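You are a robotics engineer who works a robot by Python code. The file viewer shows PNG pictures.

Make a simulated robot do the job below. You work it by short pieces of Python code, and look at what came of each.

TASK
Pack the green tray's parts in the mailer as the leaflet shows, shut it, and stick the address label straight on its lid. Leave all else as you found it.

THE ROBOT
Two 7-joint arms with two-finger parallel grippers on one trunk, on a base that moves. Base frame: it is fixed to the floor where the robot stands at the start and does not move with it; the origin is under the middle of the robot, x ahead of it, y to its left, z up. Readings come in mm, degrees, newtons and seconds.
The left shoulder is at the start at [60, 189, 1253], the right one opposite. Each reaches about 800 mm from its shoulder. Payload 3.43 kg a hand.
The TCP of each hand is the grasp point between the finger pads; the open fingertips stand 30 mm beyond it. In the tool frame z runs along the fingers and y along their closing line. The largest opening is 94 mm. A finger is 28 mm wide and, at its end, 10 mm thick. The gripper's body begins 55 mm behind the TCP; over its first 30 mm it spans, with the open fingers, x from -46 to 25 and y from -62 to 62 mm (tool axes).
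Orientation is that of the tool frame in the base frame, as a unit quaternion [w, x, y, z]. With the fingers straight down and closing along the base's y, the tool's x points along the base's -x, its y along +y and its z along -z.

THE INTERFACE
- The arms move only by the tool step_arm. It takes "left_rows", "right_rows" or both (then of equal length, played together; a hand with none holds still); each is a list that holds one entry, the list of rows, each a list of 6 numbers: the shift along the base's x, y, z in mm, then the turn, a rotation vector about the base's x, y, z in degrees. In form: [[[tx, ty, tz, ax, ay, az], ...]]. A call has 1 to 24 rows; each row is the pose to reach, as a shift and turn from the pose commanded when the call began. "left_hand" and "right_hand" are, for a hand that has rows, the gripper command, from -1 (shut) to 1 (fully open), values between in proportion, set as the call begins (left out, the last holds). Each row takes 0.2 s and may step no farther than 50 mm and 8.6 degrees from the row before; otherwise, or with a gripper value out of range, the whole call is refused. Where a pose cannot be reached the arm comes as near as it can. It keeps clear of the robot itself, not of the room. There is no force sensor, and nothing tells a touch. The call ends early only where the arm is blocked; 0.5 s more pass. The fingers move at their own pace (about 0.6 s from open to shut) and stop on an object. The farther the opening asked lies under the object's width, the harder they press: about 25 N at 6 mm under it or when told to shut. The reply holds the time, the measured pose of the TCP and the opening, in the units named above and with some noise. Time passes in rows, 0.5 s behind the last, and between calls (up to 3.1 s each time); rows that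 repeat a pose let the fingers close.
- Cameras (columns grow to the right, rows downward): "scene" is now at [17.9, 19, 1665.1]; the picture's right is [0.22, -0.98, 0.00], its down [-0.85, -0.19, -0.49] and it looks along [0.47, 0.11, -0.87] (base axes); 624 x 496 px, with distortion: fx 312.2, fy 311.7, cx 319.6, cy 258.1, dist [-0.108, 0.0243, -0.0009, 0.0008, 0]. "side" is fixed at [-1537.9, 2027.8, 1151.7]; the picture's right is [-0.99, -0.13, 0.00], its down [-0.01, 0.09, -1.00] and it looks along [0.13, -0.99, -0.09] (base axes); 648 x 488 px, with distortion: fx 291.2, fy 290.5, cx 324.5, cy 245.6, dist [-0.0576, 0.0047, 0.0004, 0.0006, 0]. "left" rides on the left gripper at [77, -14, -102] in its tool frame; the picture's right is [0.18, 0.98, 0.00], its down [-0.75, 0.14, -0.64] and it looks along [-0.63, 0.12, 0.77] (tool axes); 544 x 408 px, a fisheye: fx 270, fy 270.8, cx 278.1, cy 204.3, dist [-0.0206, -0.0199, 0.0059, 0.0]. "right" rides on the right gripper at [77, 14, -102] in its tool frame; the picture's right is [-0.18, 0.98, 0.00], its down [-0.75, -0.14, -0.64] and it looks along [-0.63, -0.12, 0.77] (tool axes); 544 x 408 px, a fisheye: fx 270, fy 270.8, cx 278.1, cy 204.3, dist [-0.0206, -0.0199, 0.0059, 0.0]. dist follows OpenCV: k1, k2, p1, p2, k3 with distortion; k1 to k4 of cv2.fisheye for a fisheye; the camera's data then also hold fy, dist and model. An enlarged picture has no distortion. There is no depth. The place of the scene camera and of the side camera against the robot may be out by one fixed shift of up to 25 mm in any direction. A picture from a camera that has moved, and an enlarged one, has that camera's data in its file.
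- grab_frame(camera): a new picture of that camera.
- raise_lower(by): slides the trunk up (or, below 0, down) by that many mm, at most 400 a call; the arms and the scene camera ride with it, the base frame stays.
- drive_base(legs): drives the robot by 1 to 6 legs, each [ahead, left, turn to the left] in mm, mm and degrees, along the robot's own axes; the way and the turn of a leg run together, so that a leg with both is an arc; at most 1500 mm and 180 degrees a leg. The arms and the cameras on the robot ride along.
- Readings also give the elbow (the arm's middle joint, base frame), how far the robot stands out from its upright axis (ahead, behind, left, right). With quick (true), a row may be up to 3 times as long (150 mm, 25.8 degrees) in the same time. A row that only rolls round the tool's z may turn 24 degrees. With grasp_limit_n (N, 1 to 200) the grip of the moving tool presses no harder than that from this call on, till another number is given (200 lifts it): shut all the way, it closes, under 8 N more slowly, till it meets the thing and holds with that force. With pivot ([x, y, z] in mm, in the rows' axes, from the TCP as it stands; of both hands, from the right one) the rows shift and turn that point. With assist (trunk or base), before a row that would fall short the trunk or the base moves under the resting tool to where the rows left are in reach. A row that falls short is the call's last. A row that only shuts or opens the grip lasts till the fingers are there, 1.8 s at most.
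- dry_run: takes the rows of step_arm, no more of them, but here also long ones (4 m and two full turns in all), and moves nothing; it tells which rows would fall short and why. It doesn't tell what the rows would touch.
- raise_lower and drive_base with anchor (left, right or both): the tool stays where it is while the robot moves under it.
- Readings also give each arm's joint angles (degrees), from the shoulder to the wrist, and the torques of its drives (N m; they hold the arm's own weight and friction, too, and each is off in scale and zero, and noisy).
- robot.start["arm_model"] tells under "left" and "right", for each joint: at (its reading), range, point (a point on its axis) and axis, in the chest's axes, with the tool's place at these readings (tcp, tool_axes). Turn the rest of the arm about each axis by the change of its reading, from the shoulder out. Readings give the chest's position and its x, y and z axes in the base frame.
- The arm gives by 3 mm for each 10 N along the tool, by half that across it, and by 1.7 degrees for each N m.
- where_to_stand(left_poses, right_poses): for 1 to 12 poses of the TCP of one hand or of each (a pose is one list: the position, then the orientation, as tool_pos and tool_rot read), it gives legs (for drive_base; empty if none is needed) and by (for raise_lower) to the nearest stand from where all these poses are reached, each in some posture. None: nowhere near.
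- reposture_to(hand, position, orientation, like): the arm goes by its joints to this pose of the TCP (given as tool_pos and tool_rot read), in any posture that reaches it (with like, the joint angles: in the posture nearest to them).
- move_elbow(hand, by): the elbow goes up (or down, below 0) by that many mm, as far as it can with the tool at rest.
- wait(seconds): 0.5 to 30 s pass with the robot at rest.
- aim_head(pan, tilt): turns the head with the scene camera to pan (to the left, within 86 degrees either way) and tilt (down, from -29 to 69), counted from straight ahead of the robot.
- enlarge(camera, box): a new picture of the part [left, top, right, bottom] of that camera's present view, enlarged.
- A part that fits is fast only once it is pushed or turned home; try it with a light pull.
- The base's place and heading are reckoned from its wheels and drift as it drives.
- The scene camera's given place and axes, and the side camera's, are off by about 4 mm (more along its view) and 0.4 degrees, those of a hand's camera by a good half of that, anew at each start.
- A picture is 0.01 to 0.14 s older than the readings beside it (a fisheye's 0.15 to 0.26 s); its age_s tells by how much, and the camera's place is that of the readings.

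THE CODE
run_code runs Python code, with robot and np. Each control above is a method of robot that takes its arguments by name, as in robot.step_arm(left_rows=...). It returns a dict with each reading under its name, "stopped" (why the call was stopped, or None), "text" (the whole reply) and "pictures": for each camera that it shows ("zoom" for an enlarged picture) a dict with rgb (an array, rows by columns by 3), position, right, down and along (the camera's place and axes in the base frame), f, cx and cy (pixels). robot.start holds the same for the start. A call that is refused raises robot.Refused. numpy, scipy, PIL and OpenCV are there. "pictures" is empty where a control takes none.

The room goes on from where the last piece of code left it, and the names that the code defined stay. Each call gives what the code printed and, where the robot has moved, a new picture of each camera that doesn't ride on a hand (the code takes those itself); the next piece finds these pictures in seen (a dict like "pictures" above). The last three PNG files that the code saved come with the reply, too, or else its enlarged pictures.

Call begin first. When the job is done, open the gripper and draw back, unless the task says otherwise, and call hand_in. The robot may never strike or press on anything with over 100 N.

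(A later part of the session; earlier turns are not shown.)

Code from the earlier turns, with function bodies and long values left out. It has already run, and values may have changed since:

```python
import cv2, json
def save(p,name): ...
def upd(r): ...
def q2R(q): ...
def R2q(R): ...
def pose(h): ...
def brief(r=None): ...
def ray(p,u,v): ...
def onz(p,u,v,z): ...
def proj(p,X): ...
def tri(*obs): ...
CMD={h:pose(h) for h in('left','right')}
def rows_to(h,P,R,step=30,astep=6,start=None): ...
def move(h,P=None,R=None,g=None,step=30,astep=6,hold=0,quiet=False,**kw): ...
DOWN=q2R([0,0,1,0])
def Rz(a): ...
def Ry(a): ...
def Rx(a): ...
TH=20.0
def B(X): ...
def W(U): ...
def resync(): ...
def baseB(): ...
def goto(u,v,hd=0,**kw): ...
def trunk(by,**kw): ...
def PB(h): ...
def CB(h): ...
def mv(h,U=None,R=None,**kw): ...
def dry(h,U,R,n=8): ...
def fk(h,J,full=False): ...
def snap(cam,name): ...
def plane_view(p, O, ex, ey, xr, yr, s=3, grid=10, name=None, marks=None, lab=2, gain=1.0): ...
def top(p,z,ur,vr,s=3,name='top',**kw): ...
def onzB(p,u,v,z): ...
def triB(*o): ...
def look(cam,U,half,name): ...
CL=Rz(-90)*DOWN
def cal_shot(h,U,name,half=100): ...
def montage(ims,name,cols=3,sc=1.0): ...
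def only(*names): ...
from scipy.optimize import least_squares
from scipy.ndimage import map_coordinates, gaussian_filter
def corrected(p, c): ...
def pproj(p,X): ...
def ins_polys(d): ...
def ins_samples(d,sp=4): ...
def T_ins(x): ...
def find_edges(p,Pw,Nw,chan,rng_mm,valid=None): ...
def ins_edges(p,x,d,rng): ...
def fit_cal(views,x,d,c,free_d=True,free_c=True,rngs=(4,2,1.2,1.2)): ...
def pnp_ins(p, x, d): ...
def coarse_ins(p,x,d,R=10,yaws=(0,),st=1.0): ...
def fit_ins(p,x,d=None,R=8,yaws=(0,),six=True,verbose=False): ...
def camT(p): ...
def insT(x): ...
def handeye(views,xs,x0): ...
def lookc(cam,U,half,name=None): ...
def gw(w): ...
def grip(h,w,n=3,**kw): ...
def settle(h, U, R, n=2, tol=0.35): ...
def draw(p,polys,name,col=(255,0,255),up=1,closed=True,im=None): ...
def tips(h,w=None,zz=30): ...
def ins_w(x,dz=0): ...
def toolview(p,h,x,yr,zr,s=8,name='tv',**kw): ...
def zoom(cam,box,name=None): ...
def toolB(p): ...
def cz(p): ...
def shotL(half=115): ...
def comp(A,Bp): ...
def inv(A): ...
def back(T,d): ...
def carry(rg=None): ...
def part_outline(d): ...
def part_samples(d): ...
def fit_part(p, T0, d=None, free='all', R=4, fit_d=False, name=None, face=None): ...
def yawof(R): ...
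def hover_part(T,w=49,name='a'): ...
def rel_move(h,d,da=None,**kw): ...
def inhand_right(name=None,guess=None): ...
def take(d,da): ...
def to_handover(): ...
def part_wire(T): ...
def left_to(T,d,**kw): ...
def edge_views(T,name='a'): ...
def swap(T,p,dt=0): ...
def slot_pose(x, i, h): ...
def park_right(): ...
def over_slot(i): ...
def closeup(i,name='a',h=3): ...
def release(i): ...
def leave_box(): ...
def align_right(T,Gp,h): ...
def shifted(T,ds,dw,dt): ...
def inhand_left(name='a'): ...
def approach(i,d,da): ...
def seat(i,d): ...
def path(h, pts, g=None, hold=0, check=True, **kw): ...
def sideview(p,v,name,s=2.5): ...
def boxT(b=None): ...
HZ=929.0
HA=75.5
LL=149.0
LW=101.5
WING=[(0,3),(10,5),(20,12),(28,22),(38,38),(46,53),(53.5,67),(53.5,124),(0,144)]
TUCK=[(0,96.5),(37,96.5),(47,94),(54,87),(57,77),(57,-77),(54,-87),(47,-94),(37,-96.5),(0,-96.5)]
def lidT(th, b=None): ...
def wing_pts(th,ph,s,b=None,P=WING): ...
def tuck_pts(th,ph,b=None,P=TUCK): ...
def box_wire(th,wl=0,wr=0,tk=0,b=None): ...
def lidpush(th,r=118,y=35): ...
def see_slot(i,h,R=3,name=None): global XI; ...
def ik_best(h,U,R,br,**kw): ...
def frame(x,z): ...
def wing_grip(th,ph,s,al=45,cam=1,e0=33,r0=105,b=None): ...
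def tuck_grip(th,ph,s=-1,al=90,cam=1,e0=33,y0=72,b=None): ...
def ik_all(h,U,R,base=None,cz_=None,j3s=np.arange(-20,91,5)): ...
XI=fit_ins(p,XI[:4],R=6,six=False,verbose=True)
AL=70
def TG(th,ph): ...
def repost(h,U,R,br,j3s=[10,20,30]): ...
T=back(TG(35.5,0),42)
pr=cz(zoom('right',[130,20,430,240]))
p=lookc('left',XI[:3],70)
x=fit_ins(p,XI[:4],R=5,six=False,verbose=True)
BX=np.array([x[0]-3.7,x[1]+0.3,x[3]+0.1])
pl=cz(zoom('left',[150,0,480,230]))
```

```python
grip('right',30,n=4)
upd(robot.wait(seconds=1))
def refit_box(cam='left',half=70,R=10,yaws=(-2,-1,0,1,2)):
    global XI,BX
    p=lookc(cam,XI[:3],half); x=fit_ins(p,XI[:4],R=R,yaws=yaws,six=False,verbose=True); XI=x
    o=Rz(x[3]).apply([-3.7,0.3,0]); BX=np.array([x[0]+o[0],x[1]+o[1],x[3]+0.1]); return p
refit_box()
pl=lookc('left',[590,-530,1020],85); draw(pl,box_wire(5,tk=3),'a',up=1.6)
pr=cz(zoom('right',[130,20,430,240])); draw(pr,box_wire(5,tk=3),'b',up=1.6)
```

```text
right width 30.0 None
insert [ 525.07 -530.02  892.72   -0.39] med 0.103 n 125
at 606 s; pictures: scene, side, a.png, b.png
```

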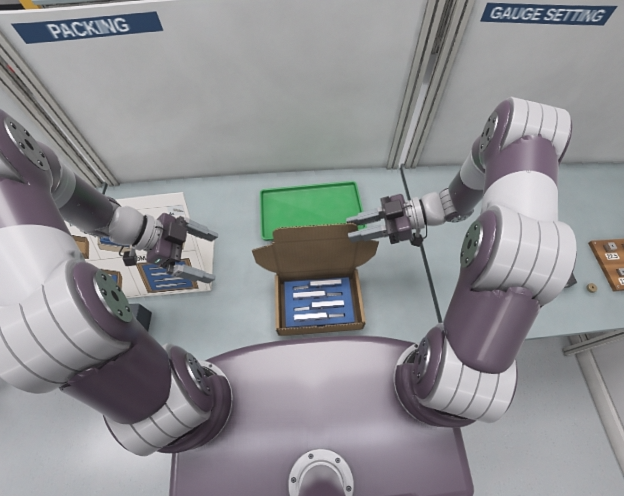

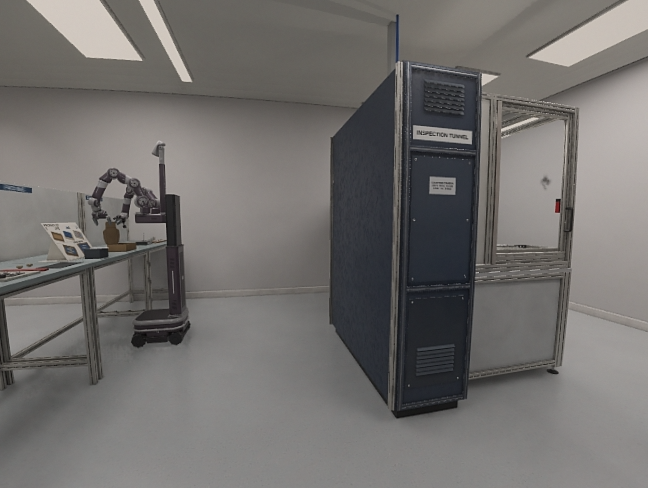

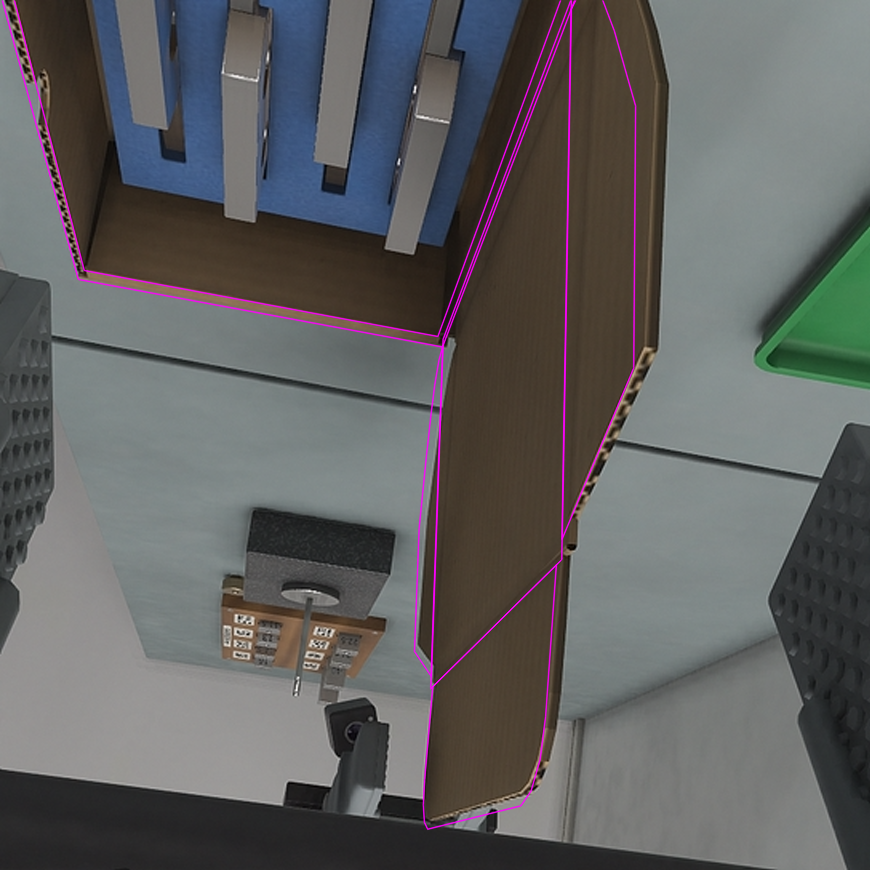

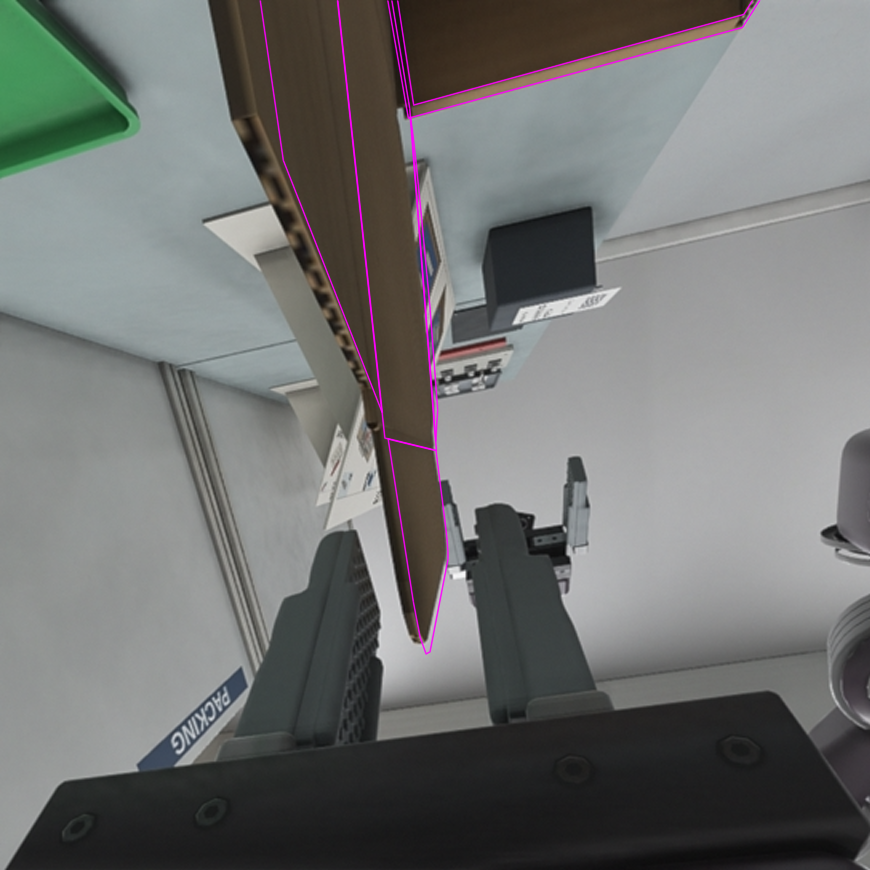

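```python
GEO=dict(HA=76.5,HZ=927.5,LL=149.,LW=101.5,TL=56.,WE=53.5,WR=0.,BA=77.,BB=114.,RIM=926.5,Z0=864.)
def slabs(st,g):
    bx=(np.array([st['u'],st['v'],0.]),Rz(st['yaw'])); L=comp(bx,(np.array([g['HA'],0,g['HZ']]),Ry(st['th'])))
    out=[bx[1].apply([[a*g['BA'],b*g['BB'],z] for a in(1,-1) for b in(1,-1) for z in(g['Z0'],g['RIM'])])+bx[0]]
    out.append(L[1].apply([[t,y*g['LW'],r] for t in(1.5,-1.5) for y in(1,-1) for r in(0,g['LL'])])+L[0])
    for s,ph in((1,st['wl']),(-1,st['wr'])):
        c,sn=np.cos(np.radians(ph)),np.sin(np.radians(ph)); k=g['WE']/53.5
        out.append(L[1].apply([[-e*k*sn+t*c,s*(g['LW']+e*k*c+t*sn),r+g['WR']] for e,r in WING for t in(1.5,-1.5)])+L[0])
    c,sn=np.cos(np.radians(st['tk'])),np.sin(np.radians(st['tk'])); k=g['TL']/57
    out.append(L[1].apply([[-e*k*sn+t*c,y,g['LL']+e*k*c+t*sn] for e,y in TUCK for t in(1.5,-1.5)])+L[0])
    return out
def hulls(p,st,g):
    H=[]
    for P in slabs(st,g):
        q=pproj(p,W(P)); i=cv2.convexHull(q.astype(np.float32),returnPoints=False)[:,0]; H.append(q[i])
    return H
def sdist(H,pts):
    best=np.full(len(pts),1e9)
    for q in H:
        a=q;b=np.roll(q,-1,0);t=b-a;l=np.linalg.norm(t,axis=1)+1e-9;t=t/l[:,None]
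        d=pts[:,None]-a[None]; cr=t[None,:,0]*d[...,1]-t[None,:,1]*d[...,0]
        al=np.clip(np.sum(d*t[None],2),0,l[None]); dist=np.linalg.norm(d-al[...,None]*t[None],axis=2).min(1)
        ins=(cr>=0).all(1)|(cr<=0).all(1); best=np.minimum(best,np.where(ins,-dist,dist))
    return best
def contour(p):
    if 'ct' in p: return p['ct']
    im=gaussian_filter(p['rgb'].astype(float),(0.7,0.7,0)); f=(im[...,0]-im[...,2])/(im.sum(2)/3+15)
    m=(f>0.16).astype(np.uint8); m=cv2.morphologyEx(m,cv2.MORPH_CLOSE,np.ones((3,3),np.uint8))
    cs,_=cv2.findContours(m,cv2.RETR_EXTERNAL,cv2.CHAIN_APPROX_NONE); pts=np.concatenate([c[:,0] for c in cs if cv2.contourArea(c)>300]).astype(float)
    H,Wd=m.shape; pts=pts[(pts.min(1)>3)&(pts[:,0]<Wd-4)&(pts[:,1]<H-4)][::4]
    # drop points next to blue foam
    blue=cv2.dilate((f<-0.45).astype(np.uint8),np.ones((7,7),np.uint8)); pts=pts[blue[pts[:,1].astype(int),pts[:,0].astype(int)]==0]
    p['ct']=pts; return pts
def fit_box(views,sts,keys,gkeys=(),name=None,scales=(6,2,1)):
    # views: list of (picture, index of state)
    global GEO
    sts=[dict(s) for s in sts]; g=dict(GEO); z0=np.array([s[k] for s in sts for k in keys]+[g[k] for k in gkeys],float)
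    def un(z):
        ss=[dict(s,**{k:z[i*len(keys)+j] for j,k in enumerate(keys)}) for i,s in enumerate(sts)]
        return ss,dict(g,**{k:z[len(sts)*len(keys)+j] for j,k in enumerate(gkeys)})
    def res(z):
        ss,gg=un(z); return np.concatenate([sdist(hulls(p,ss[i],gg),contour(p))+0.5 for p,i in views]+[(z-z0)*0.05])
    z=z0
    for sc in scales: s=least_squares(res,z,loss='cauchy',f_scale=sc,diff_step=None,x_scale=1.0,max_nfev=25); z=s.x
    ss,gg=un(z)
    for s_ in ss: print({k:round(float(v),1) for k,v in s_.items()})
    print('med px',round(float(np.median(np.abs(s.fun))),2),{k:round(float(gg[k]),1) for k in gkeys})
    if name:
        ims=[]
        for p,i in views:
            im=p['rgb'].copy()
            for q in hulls(p,ss[i],gg): cv2.polylines(im,[np.round(q*16).astype(np.int32)],True,(255,0,255),1,cv2.LINE_AA,4)
            ims.append(im)
        montage(ims,name,min(len(ims),2) if len(ims)<5 else 3)
    return ss,gg
ST=dict(u=BX[0],v=BX[1],yaw=BX[2],th=5,wl=0,wr=0,tk=3)
pl2=lookc('left',[570,-500,990],125); pr2=cz(zoom('right',[100,0,460,230]))
ss,gg=fit_box([(pl,0),(pr,0),(pl2,0),(pr2,0)],[ST],['u','v','yaw','th','wl','wr','tk'],['HA','HZ','LL','TL','WE','WR','LW','RIM'],name='m')
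```

```text
{'u': 522.4, 'v': -528.7, 'yaw': -0.2, 'th': 2.7, 'wl': -0.3, 'wr': -0.4, 'tk': 1.0}
med px 0.7 {'HA': 82.0, 'HZ': 925.7, 'LL': 149.1, 'TL': 56.2, 'WE': 51.8, 'WR': -1.5, 'LW': 103.0, 'RIM': 926.2}
at 606 s; pictures: m.png
```

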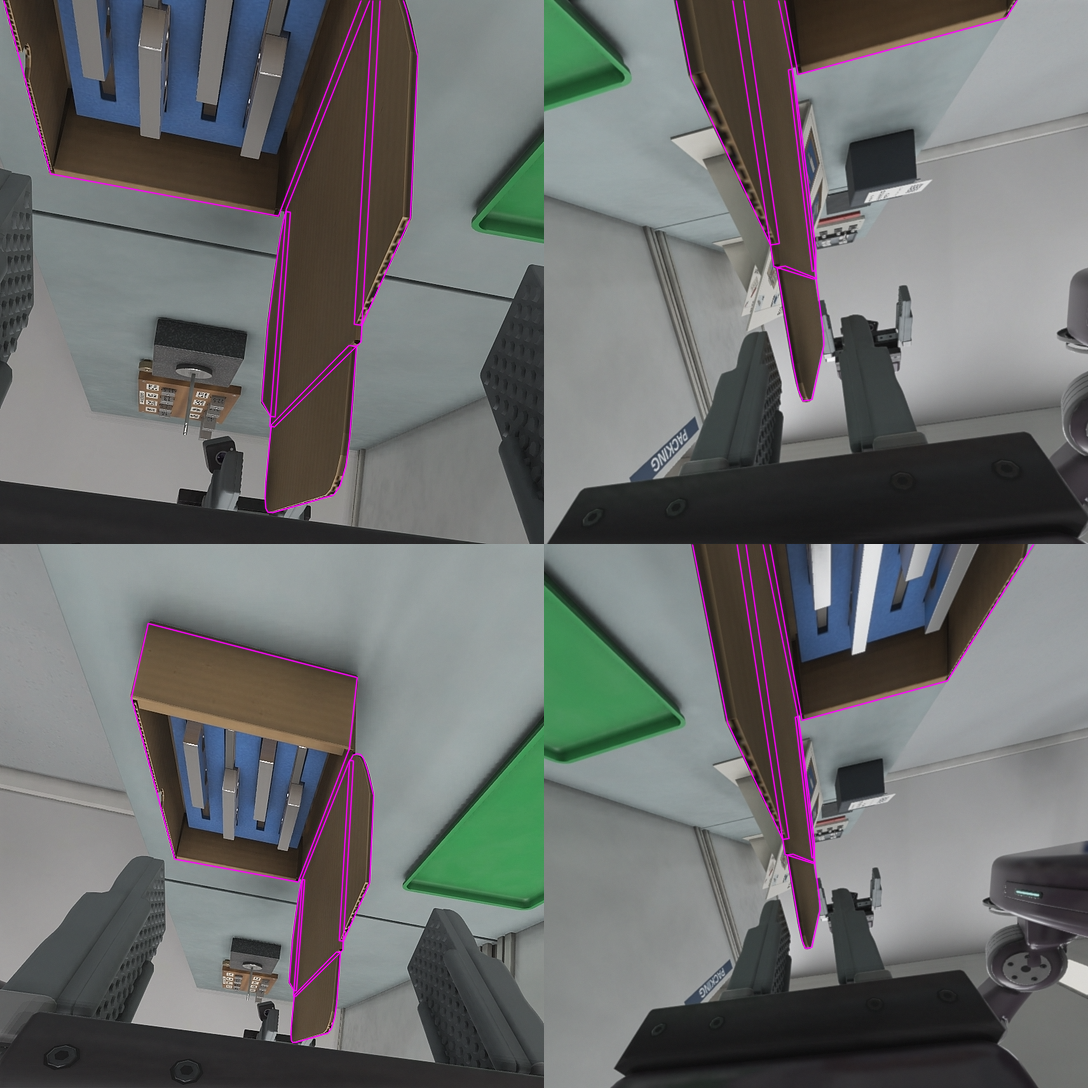

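```python
q=lookc('left',[600,-422,925],25,'a')
q2=lookc('scene',[600,-530,950],55,'b')
plane_view(pl2,[0,-416,0],[1,0,0],[0,0,1],(430,640),(960,855),s=4.5,name='c',gain=1.6)
```

```text
at 606 s; pictures: a.png, b.png, c.png
```

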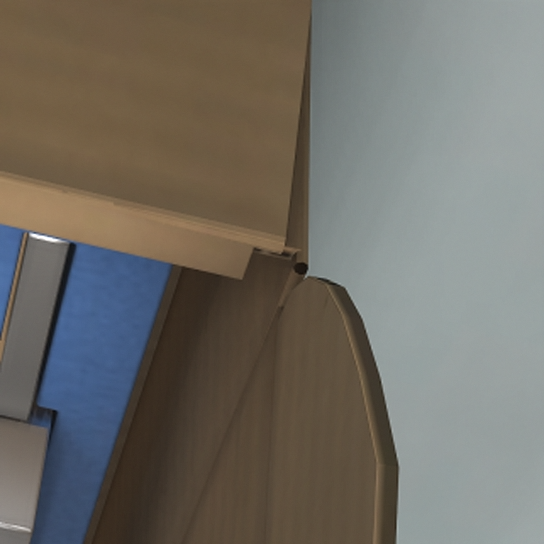

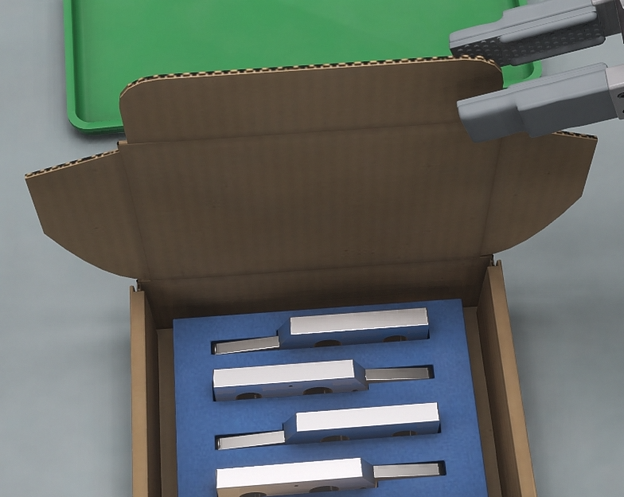

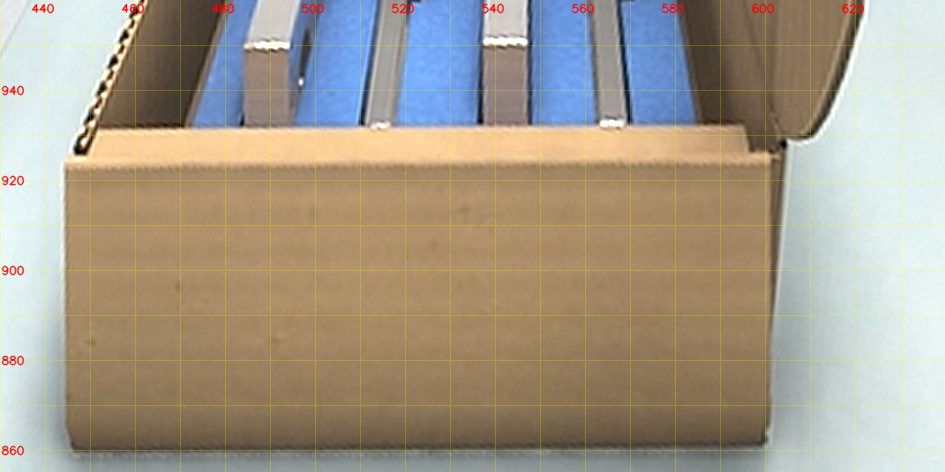

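```python
GEO.update(gg); GEO['BA']=78; ST=dict(ss[0],HA=82.)
_slabs=slabs
def slabs(st,g): return _slabs(st,dict(g,HA=st.get('HA',g['HA'])))
def use(st):
    global BX,HA,HZ,LL,LW,ST
    ST=dict(st); BX=np.array([st['u'],st['v'],st['yaw']]); HA=st['HA']; HZ=GEO['HZ']; LL=GEO['LL']; LW=102.
use(ST)
def tune(h,T,**kw):
    # corrects the standing offset between command and reading, then goes to T
    P,R=PB(h); c,Rc=CB(h); OFF[h]=c-P
    return mv(h,T[0]+OFF[h],T[1],**kw)
OFF={'left':np.zeros(3),'right':np.zeros(3)}
th=ST['th']
tune('right',TG(th,1),step=5)
grip('right',0,n=5)
o=OFF['right']+[0,0,-1]
path('right',[(TG(th,f)[0]+o,TG(th,f)[1]) for f in np.arange(3,96,4)])
upd(robot.wait(seconds=1))
pa=lookc('left',[570,-500,990],125)
path('right',[(TG(th,f)[0]+o,TG(th,f)[1]) for f in np.arange(92,73,-3)])
grip('right',30,n=4)
upd(robot.wait(seconds=1))
pb=lookc('left',[570,-500,990],125); pr=cz(zoom('right',[100,0,460,230]))
KS=['u','v','yaw','HA','th','wl','wr','tk']
s1,_=fit_box([(pa,0)],[dict(ST,tk=93)],KS,name='a')
s2,_=fit_box([(pb,0),(pr,0)],[dict(ST,tk=73)],KS,name='b')
```

```text
right at [ 612.3 -633.3 1112.3] err [-1.2 -1.1  0.5] [0.1 0.1 0. ] w 30.0 J [21, 45, 25, 96, -116, -76, 16]
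right width 2.1 None
right at [ 570.8 -631.9 1071.9] err [-1.5  0.1  2.8] [ 0.2 -0.6  0.2] w 2.1 J [30, 49, 52, 86, -100, -90, -99]
right at [ 573.1 -632.  1085. ] err [-1.2  0.   1.4] [ 0.1 -0.5  0.1] w 2.1 J [29, 45, 46, 95, -99, -83, -79]
right width 29.8 None
{'u': 523.6, 'v': -527.1, 'yaw': -0.2, 'th': 1.2, 'wl': -0.1, 'wr': -1.7, 'tk': 94.0, 'HA': 80.6}
med px 0.33 {}
{'u': 523.8, 'v': -527.1, 'yaw': -0.0, 'th': 2.0, 'wl': 0.4, 'wr': -1.0, 'tk': 63.5, 'HA': 80.3}
med px 0.71 {}
at 618 s; pictures: scene, side, a.png, b.png
```

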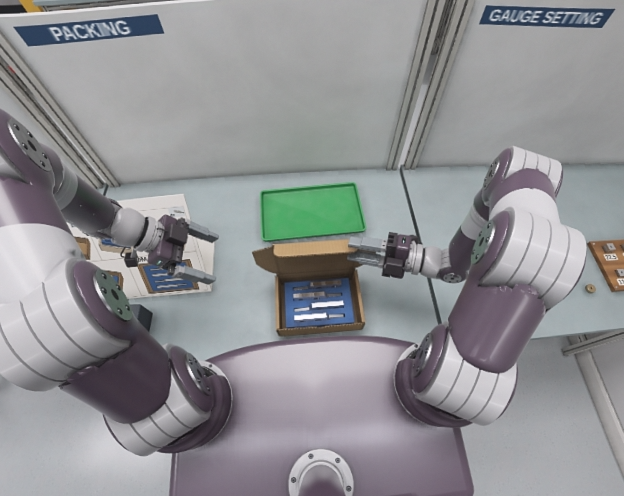

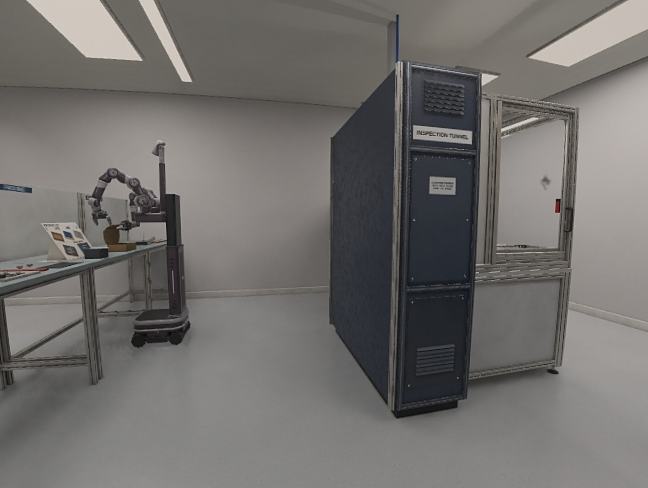

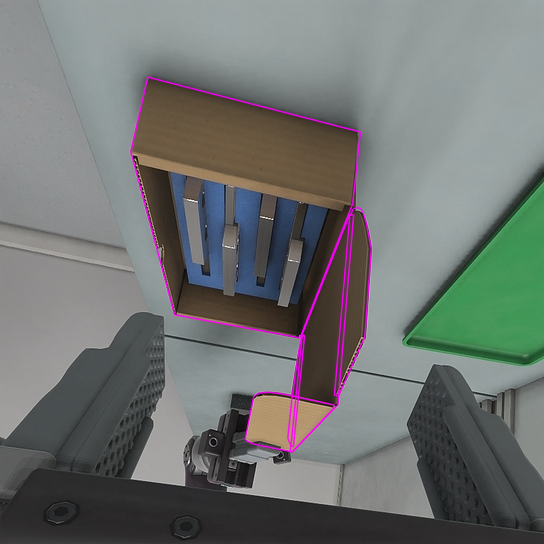

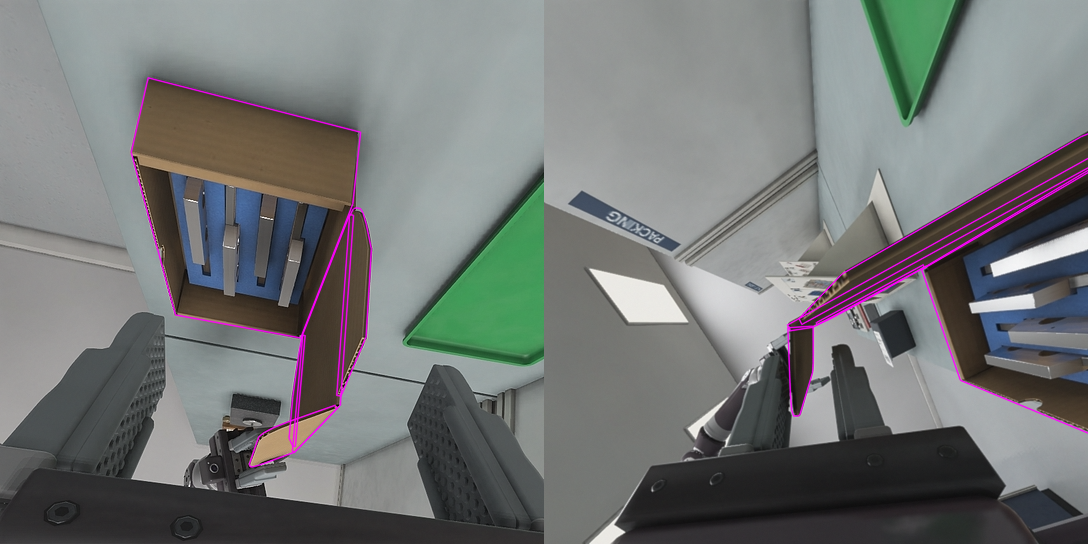

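```python
use(s2[0]); th=ST['th']
c,Rc=CB('right'); mv('right',*back((c,Rc),60),step=12)
def WG(s,ph,th=None): return wing_grip(ST['th'] if th is None else th,ph,s,55,-1,e0=33,r0=98)
print([ik_best('right',*WG(-1,ph),-1,j3s=[10,25,40])[2] for ph in(0,35,70,102)])
T=back(WG(-1,0),60)
mv('right',T[0]+[-20,-10,20],T[1],step=20)
tune('right',back(WG(-1,0),40),step=15)
upd(robot.wait(seconds=0.5))
pb=lookc('left',[570,-500,990],125); pr=cz(zoom('right',[100,0,460,230]))
s2,_=fit_box([(pb,0),(pr,0)],[ST],KS,name='b'); use(s2[0])
```

```text
right at [ 553.2 -687.  1091.2] err [-1.5  1.3  1.1] [0.1 0.1 0.1] w 29.8 J [41, 45, 44, 94, -111, -83, -75]
[array([  25.,   51.,   25.,   90., -124.,  -62.,   17.]), array([ 29.,  37.,  40., 111., -79., -55.,  -8.]), array([  7.,  44.,  40., 132., -21., -86., -15.]), array([-40.,  40.,  40., 128.,  41., -73.,  22.])]
right at [ 588.7 -745.8 1095.3] err [-0.4 -0.3  0.3] [-0.1  0.2 -0.1] w 29.8 J [34, 43, 22, 94, -134, -68, 21]
right at [ 607.9 -718.5 1064.2] err [-1.1  0.3  1. ] [0.1 0.1 0.1] w 29.8 J [30, 48, 23, 90, -129, -66, 20]
{'u': 524.0, 'v': -530.6, 'yaw': 0.1, 'th': 1.5, 'wl': -0.9, 'wr': 1.3, 'tk': 64.0, 'HA': 81.4}
med px 0.66 {}
at 624 s; pictures: scene, side, b.png
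```

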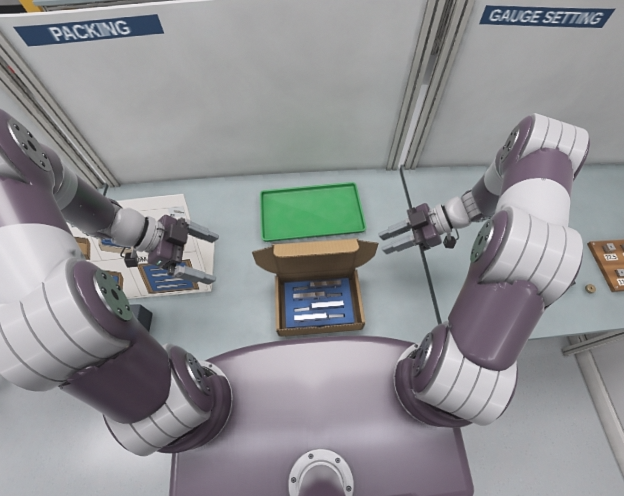

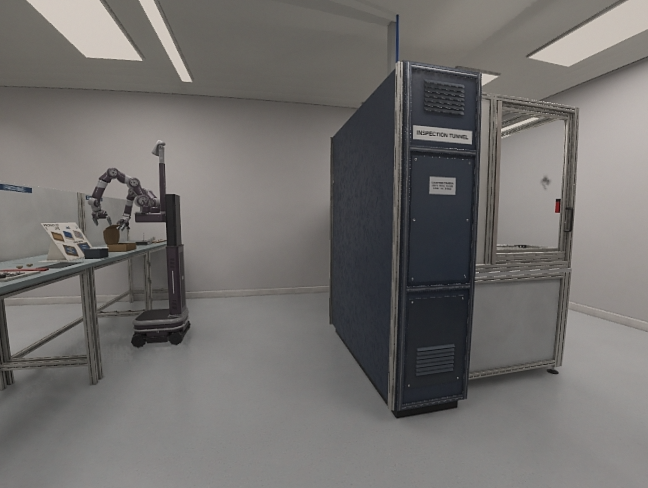

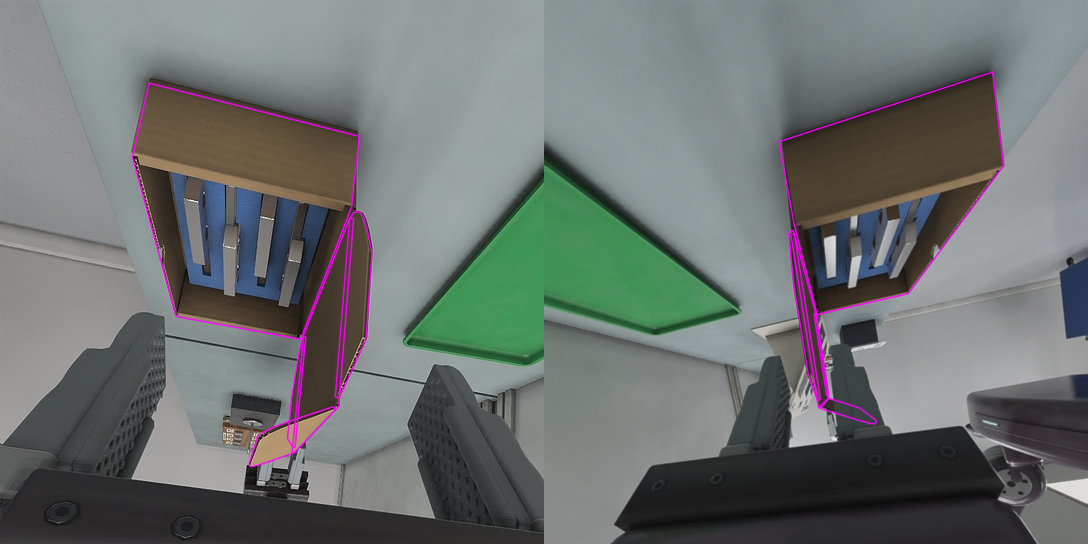

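```python
ss,gg=fit_box([(pb,0),(pr,0)],[ST],KS,['Z0','BB','RIM','HZ']); GEO.update(gg); use(ss[0])
mv('right',*back(WG(-1,0),75),step=15)
goto(125,-515)
mv('left',[560,-290,1130],Rx(-40)*CL,step=25)
tune('right',back(WG(-1,0),70),step=20)
tune('right',back(WG(-1,0),42),step=15)
upd(robot.wait(seconds=0.5))
pb=lookc('left',[570,-500,990],125); pr=cz(zoom('right',[100,0,460,230]))
s2,_=fit_box([(pb,0),(pr,0)],[ST],KS,name='b'); use(s2[0])
print([ik_best('right',*WG(-1,ph),-1,j3s=[10,25,40])[2] for ph in(0,35,70,102)])
```

```text
{'u': 523.7, 'v': -528.9, 'yaw': -0.0, 'th': 1.6, 'wl': -0.5, 'wr': 0.5, 'tk': 63.8, 'HA': 81.1}
med px 0.37 {'Z0': 863.3, 'BB': 115.3, 'RIM': 925.1, 'HZ': 925.8}
right at [ 606.  -749.  1083.8] err [-3.2  0.5  0.1] [-0. -0.  0.] w 29.8 J [33, 48, 21, 88, -134, -70, 22]
base [ 125.4 -518.9    0.2] stopped None out [456.0, 254.0, 409.0, 473.0]
left at [ 538.6 -292.8 1130.7] err [-21.4  -2.8   0.7] [ 0.2 -0.1  0.4] w 94.0 J [25, 32, 23, 97, 44, 56, -150]
FELL SHORT: ['left hand out of reach, approached as far as the arm can: row 3 (row 3: joint 6 at its end (1 is at the shoulder); short by 20.0 mm and 0.0 degrees)', "left joints allow a turn about the tool's z of: [20.0, -320.0]"]
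Traceback (most recent call last):
  File "code84", line 5, in <module>
    mv('left',[560,-290,1130],Rx(-40)*CL,step=25)
    ~~^^^^^^^^^^^^^^^^^^^^^^^^^^^^^^^^^^^^^^^^^^^
  File "code10", line 29, in mv
    CMD[h]=pose(h); raise RuntimeError('short')
                    ^^^^^^^^^^^^^^^^^^^^^^^^^^^
RuntimeError: short
at 628 s; pictures: scene, side
```

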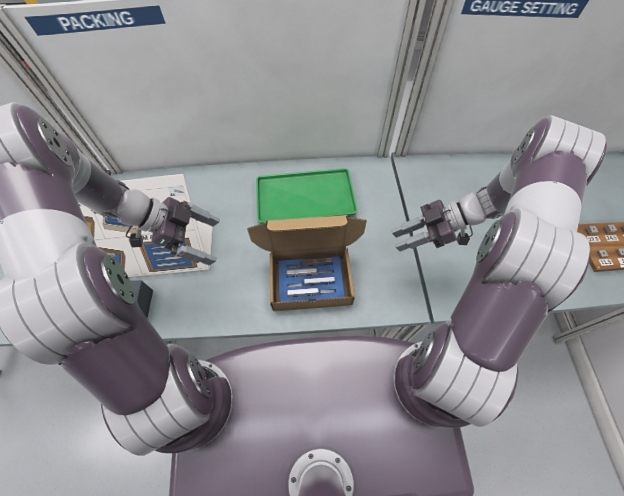

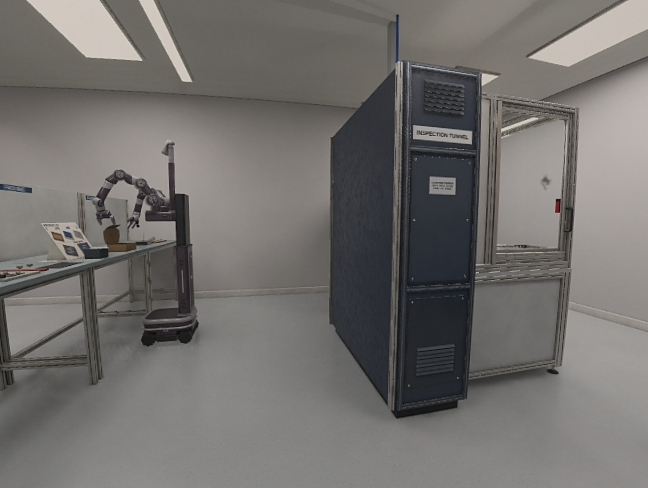

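```python
tune('right',back(WG(-1,0),70),step=20)
tune('right',back(WG(-1,0),42),step=15)
upd(robot.wait(seconds=0.5))
pb=lookc('left',[570,-500,990],125); pr=cz(zoom('right',[100,0,460,230]))
s2,_=fit_box([(pb,0),(pr,0)],[ST],KS,name='b'); use(s2[0])
print([ik_best('right',*WG(-1,ph),-1,j3s=[10,25,40])[2] for ph in(0,35,70,102)])
```

```text
right at [ 609.7 -745.1 1079.1] err [ 0.8  0.6 -1.8] [-0.1  0.   0.2] w 29.8 J [26, 59, 15, 73, -131, -74, 32]
right at [ 608.2 -721.8 1066.3] err [ 0.4  1.3 -0.3] [-0.1  0.   0.1] w 29.8 J [24, 59, 17, 75, -128, -71, 30]
{'u': 524.7, 'v': -528.2, 'yaw': -0.2, 'th': 1.5, 'wl': -0.4, 'wr': 0.0, 'tk': 71.4, 'HA': 81.3}
med px 0.71 {}
[array([  19.,   58.,   25.,   70., -123.,  -67.,   29.]), array([ 20.,  41.,  40.,  96., -78., -53.,   5.]), array([ -0.,  40.,  40., 118., -17., -71.,  -6.]), array([-31.,  39.,  40., 113.,  39., -62.,   9.])]
at 631 s; pictures: scene, side, b.png
```

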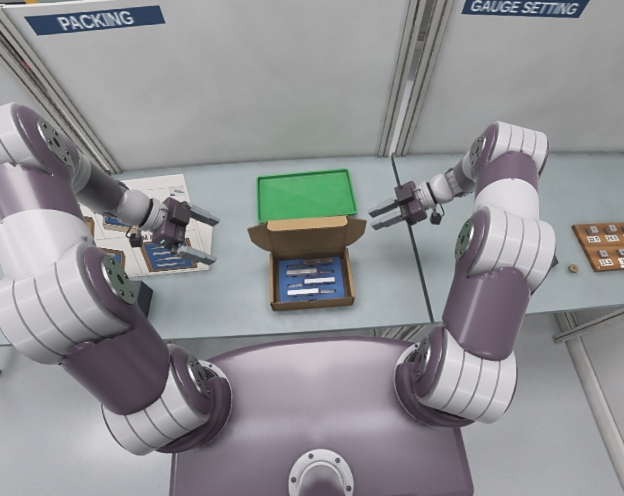

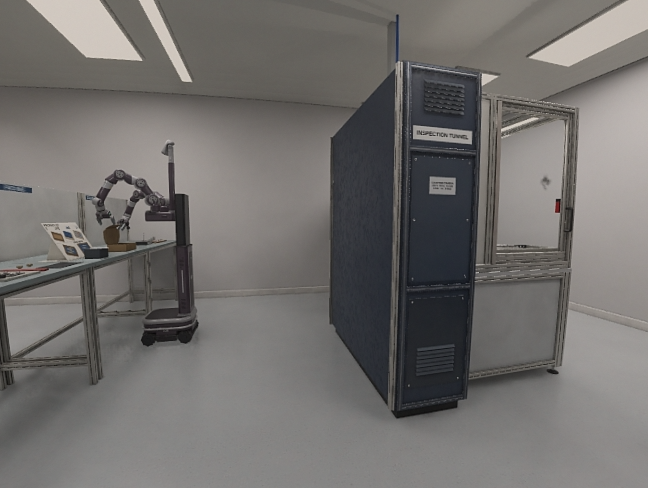

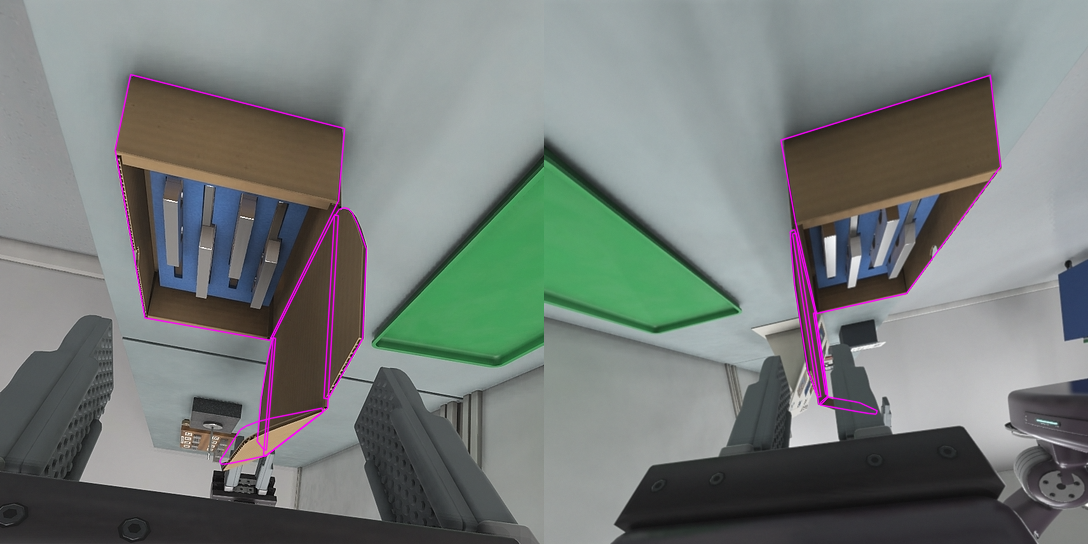

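```python
ST['tk']=64
def fold_wing(h,s,to,frm=0,backto=None):
    tune(h,WG(s,frm),step=8)
    grip(h,0,n=5)
    o=OFF[h]+[0,0,-0.7]
    path(h,[(WG(s,f)[0]+o,WG(s,f)[1]) for f in np.linspace(frm,to,int((to-frm)/3.5)+2)[1:]])
    upd(robot.wait(seconds=1))
    oth='left' if h=='right' else 'right'
    pa=lookc(oth,[570,-530+30*(-s),990],125); sa=lookc('scene',[580,-530,990],70)
    path(h,[(WG(s,f)[0]+o,WG(s,f)[1]) for f in np.linspace(to,backto or to-26,8)[1:]])
    grip(h,30,n=4)
    c,Rc=CB(h); mv(h,*back((c,Rc),45),step=10)
    upd(robot.wait(seconds=0.5))
    pb=lookc(oth,[570,-530+30*(-s),990],125); pr=cz(zoom(h,[100,0,460,230]))
    return pa,sa,pb,pr
pa,sa,pb,pr=fold_wing('right',-1,98)
s1,_=fit_box([(pa,0)],[dict(ST,wr=97)],['u','v','yaw','HA','th','wl','wr'],name='a')
s2,_=fit_box([(pb,0),(pr,0)],[dict(s1[0],wr=70)],['u','v','yaw','HA','th','wl','wr'],name='b')
```

```text
right at [ 608.  -687.7 1039.6] err [ 0.1  1.  -1.4] [-0.1  0.1  0.2] w 29.8 J [20, 61, 18, 75, -124, -67, 28]
right width 6.3 None
right at [ 550.  -622.3 1042.2] err [-1.4  1.2  0.4] [0.2 0.  0. ] w 6.4 J [-28, 31, 52, 108, 32, -62, 7]
right at [ 554.3 -648.4 1041.8] err [0.7 0.7 0.1] [-0.   0.1  0.2] w 6.4 J [-2, 30, 54, 109, -14, -67, -4]
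right width 30.2 None
right at [ 520.  -659.4 1069.5] err [0.8 0.9 1. ] [-0.1 -0.   0.2] w 30.2 J [2, 22, 56, 118, -17, -70, -6]
{'u': 525.5, 'v': -523.0, 'yaw': -1.9, 'th': 2.8, 'wl': -1.8, 'wr': 92.5, 'tk': 64.0, 'HA': 79.4}
med px 0.36 {}
{'u': 525.5, 'v': -522.7, 'yaw': -1.7, 'th': 1.7, 'wl': -0.9, 'wr': 64.1, 'tk': 64.0, 'HA': 81.2}
med px 0.9 {}
at 647 s; pictures: scene, side, a.png, b.png
```

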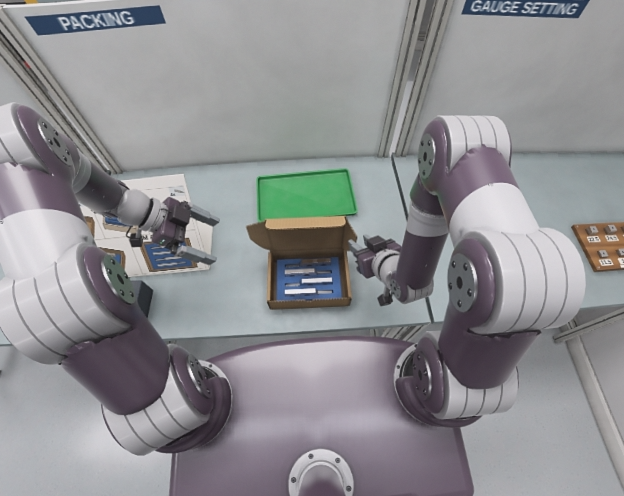

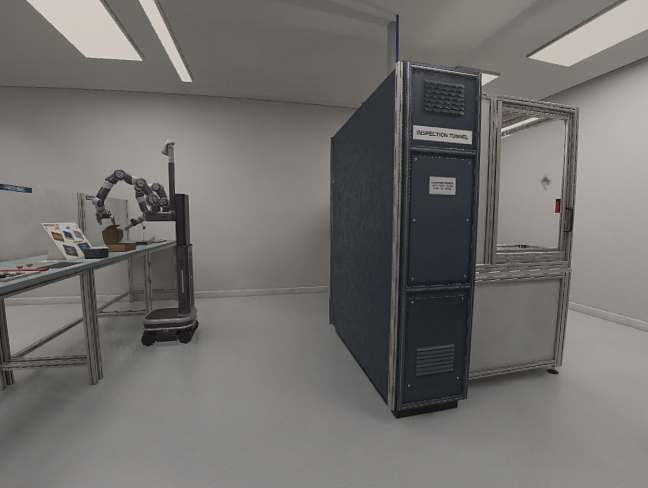

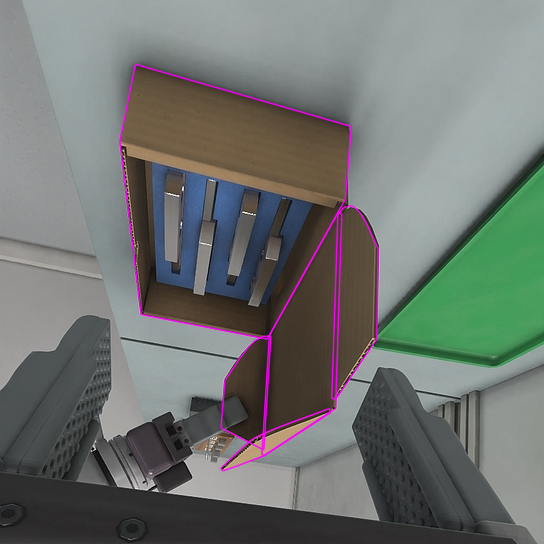

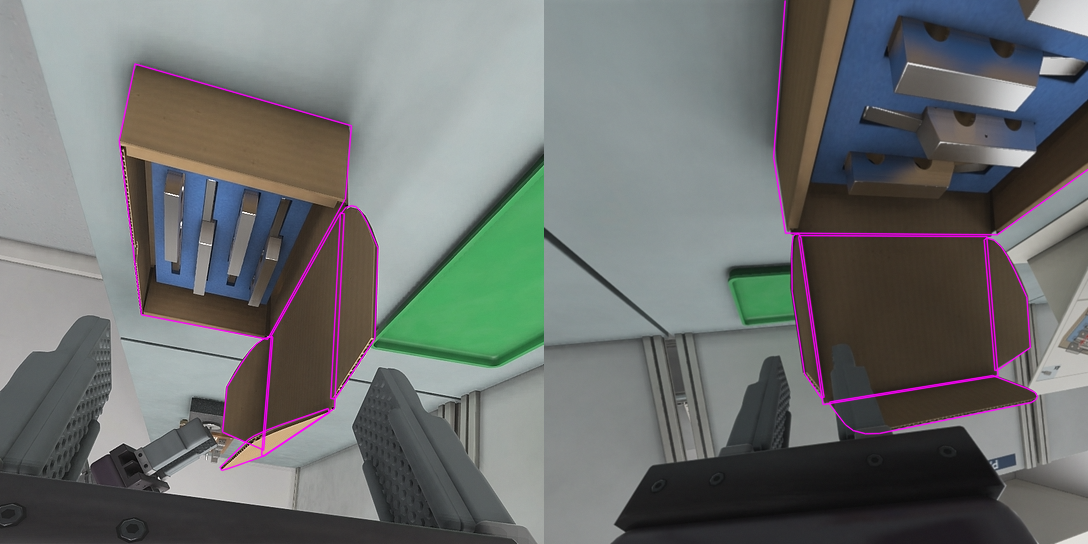

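```python
use(s2[0])
save(sa,'a.png')
mv('right',[540,-740,1100],WG(-1,30)[1],step=20)
mv('right',[560,-780,1110],WG(-1,5)[1],step=20)
mv('left',[460,-300,1220],Rx(-20)*DOWN,step=25,g=gw(30))
repost('left',[470,-300,1210],WG(1,0)[1],-1)
print([ik_best('left',*WG(1,ph),-1,j3s=[10,25,40])[2] for ph in(0,35,70,102)])
brief()
```

```text
right at [ 542.1 -740.3 1099.3] err [ 2.1 -0.3 -0.7] [0.1 0.  0.2] w 30.2 J [33, 34, 31, 106, -99, -55, 13]
right at [ 560.9 -777.8 1109.1] err [ 0.9  2.2 -0.9] [-0.2  0.3  0.2] w 30.2 J [34, 48, 18, 87, -130, -70, 27]
left at [ 460.1 -299.2 1218.2] err [ 0.1  0.8 -1.8] [ 0.1 -0.  -0.1] w 29.9 J [20, 7, 12, 125, 26, 46, -40]
like [  34.   29.   10.  115. -137.  -73.   24.] 27.343387824289437
left [ 469.9 -298.9 1209.1] [-0.   0.1 -0.1] [33.9, 33.3, 0.9, 120.4, -136.5, -72.3, 23.1] None
[array([  17.,   59.,   25.,   67., -124.,  -68.,   32.]), array([ 17.,  40.,  40.,  95., -79., -53.,   8.]), array([ -3.,  38.,  40., 117., -17., -68.,  -5.]), array([-32.,  38.,  40., 112.,  39., -61.,   7.])]
left [ 543.8 -120.2 1209.1] z [ 0.239 -0.784 -0.573] y [ 0.95   0.312 -0.031] w 29.9 J [33.9, 33.3, 0.9, 120.4, -136.5, -72.3, 23.1]
right [ 793.2 -539.2 1109.2] z [-0.206  0.789 -0.579] y [-0.973 -0.229  0.034] w 30.2 J [33.9, 47.4, 18.3, 87.0, -130.5, -70.4, 27.7]
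stopped None t 657.6 base [295.5, -444.6, 20.2] chest [296.2, -443.1, 1311.9]
at 658 s; pictures: scene, side, a.png
```

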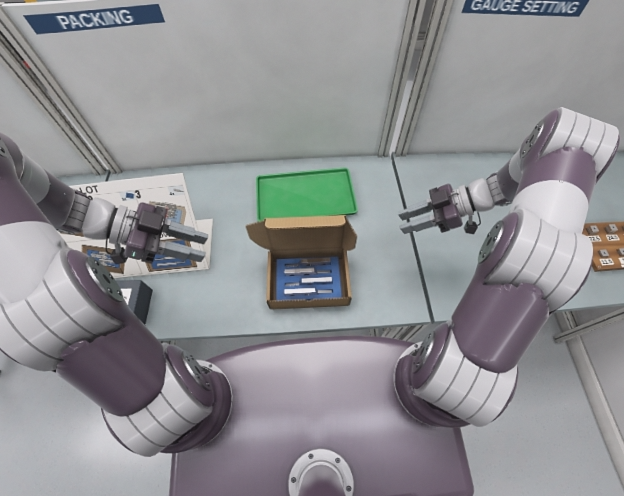

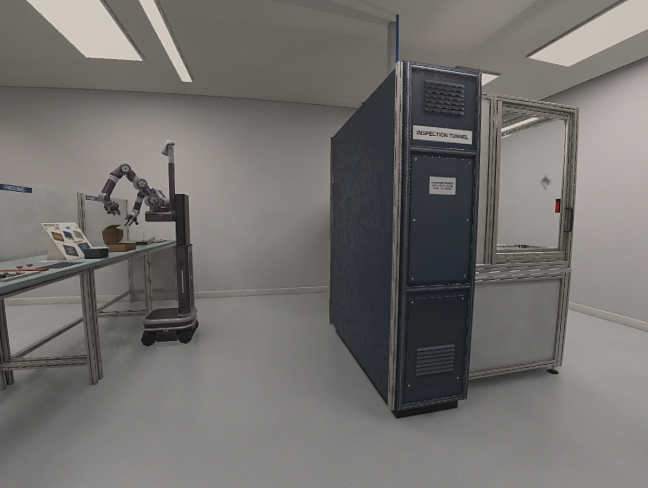

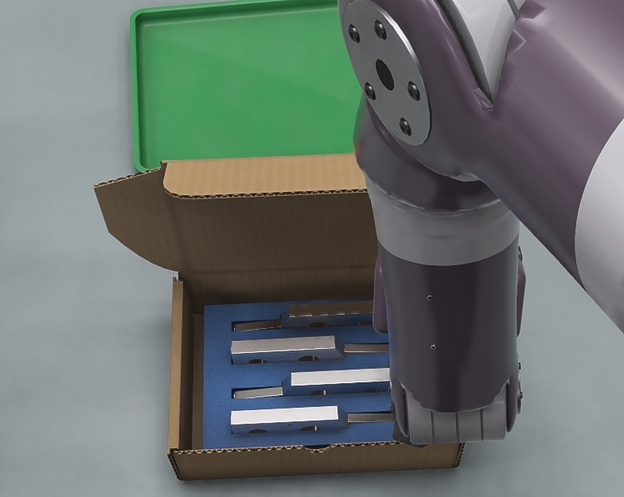

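```python
T=back(WG(1,0),55)
mv('left',T[0]+[-25,0,25],T[1],step=25)
tune('left',back(WG(1,0),42),step=15)
upd(robot.wait(seconds=0.5))
pb=lookc('right',[570,-560,990],125); pr=cz(zoom('left',[100,0,460,230]))
s2,_=fit_box([(pb,0),(pr,0)],[ST],['u','v','yaw','HA','th','wl','wr'],name='b'); use(s2[0])
tune('left',WG(1,0),step=8)
grip('left',0,n=6)
upd(robot.wait(seconds=0.5))
P,R=PB('left'); q=lookc('left',P+R.apply([10,0,15]),50,'a')
```

```text
left at [ 592.3 -319.6 1095.8] err [ 0.1  1.6 -1.4] [-0.2  0.2 -0.4] w 29.9 J [23, 61, 0, 91, -129, -70, 29]
left at [ 616.7 -332.7 1066. ] err [ 0.2  0.6 -0.2] [-0.2  0.2 -0.2] w 29.9 J [20, 67, 0, 84, -127, -70, 30]
{'u': 524.9, 'v': -522.5, 'yaw': -2.0, 'th': 2.1, 'wl': -1.1, 'wr': 61.3, 'tk': 64.0, 'HA': 79.6}
med px 0.43 {}
left at [ 613.6 -365.9 1041.1] err [-0.1  1.   0.1] [-0.3 -0.2  0.2] w 29.9 J [16, 69, 2, 84, -122, -66, 28]
left width 6.1 None
at 665 s; pictures: scene, side, b.png, a.png
```

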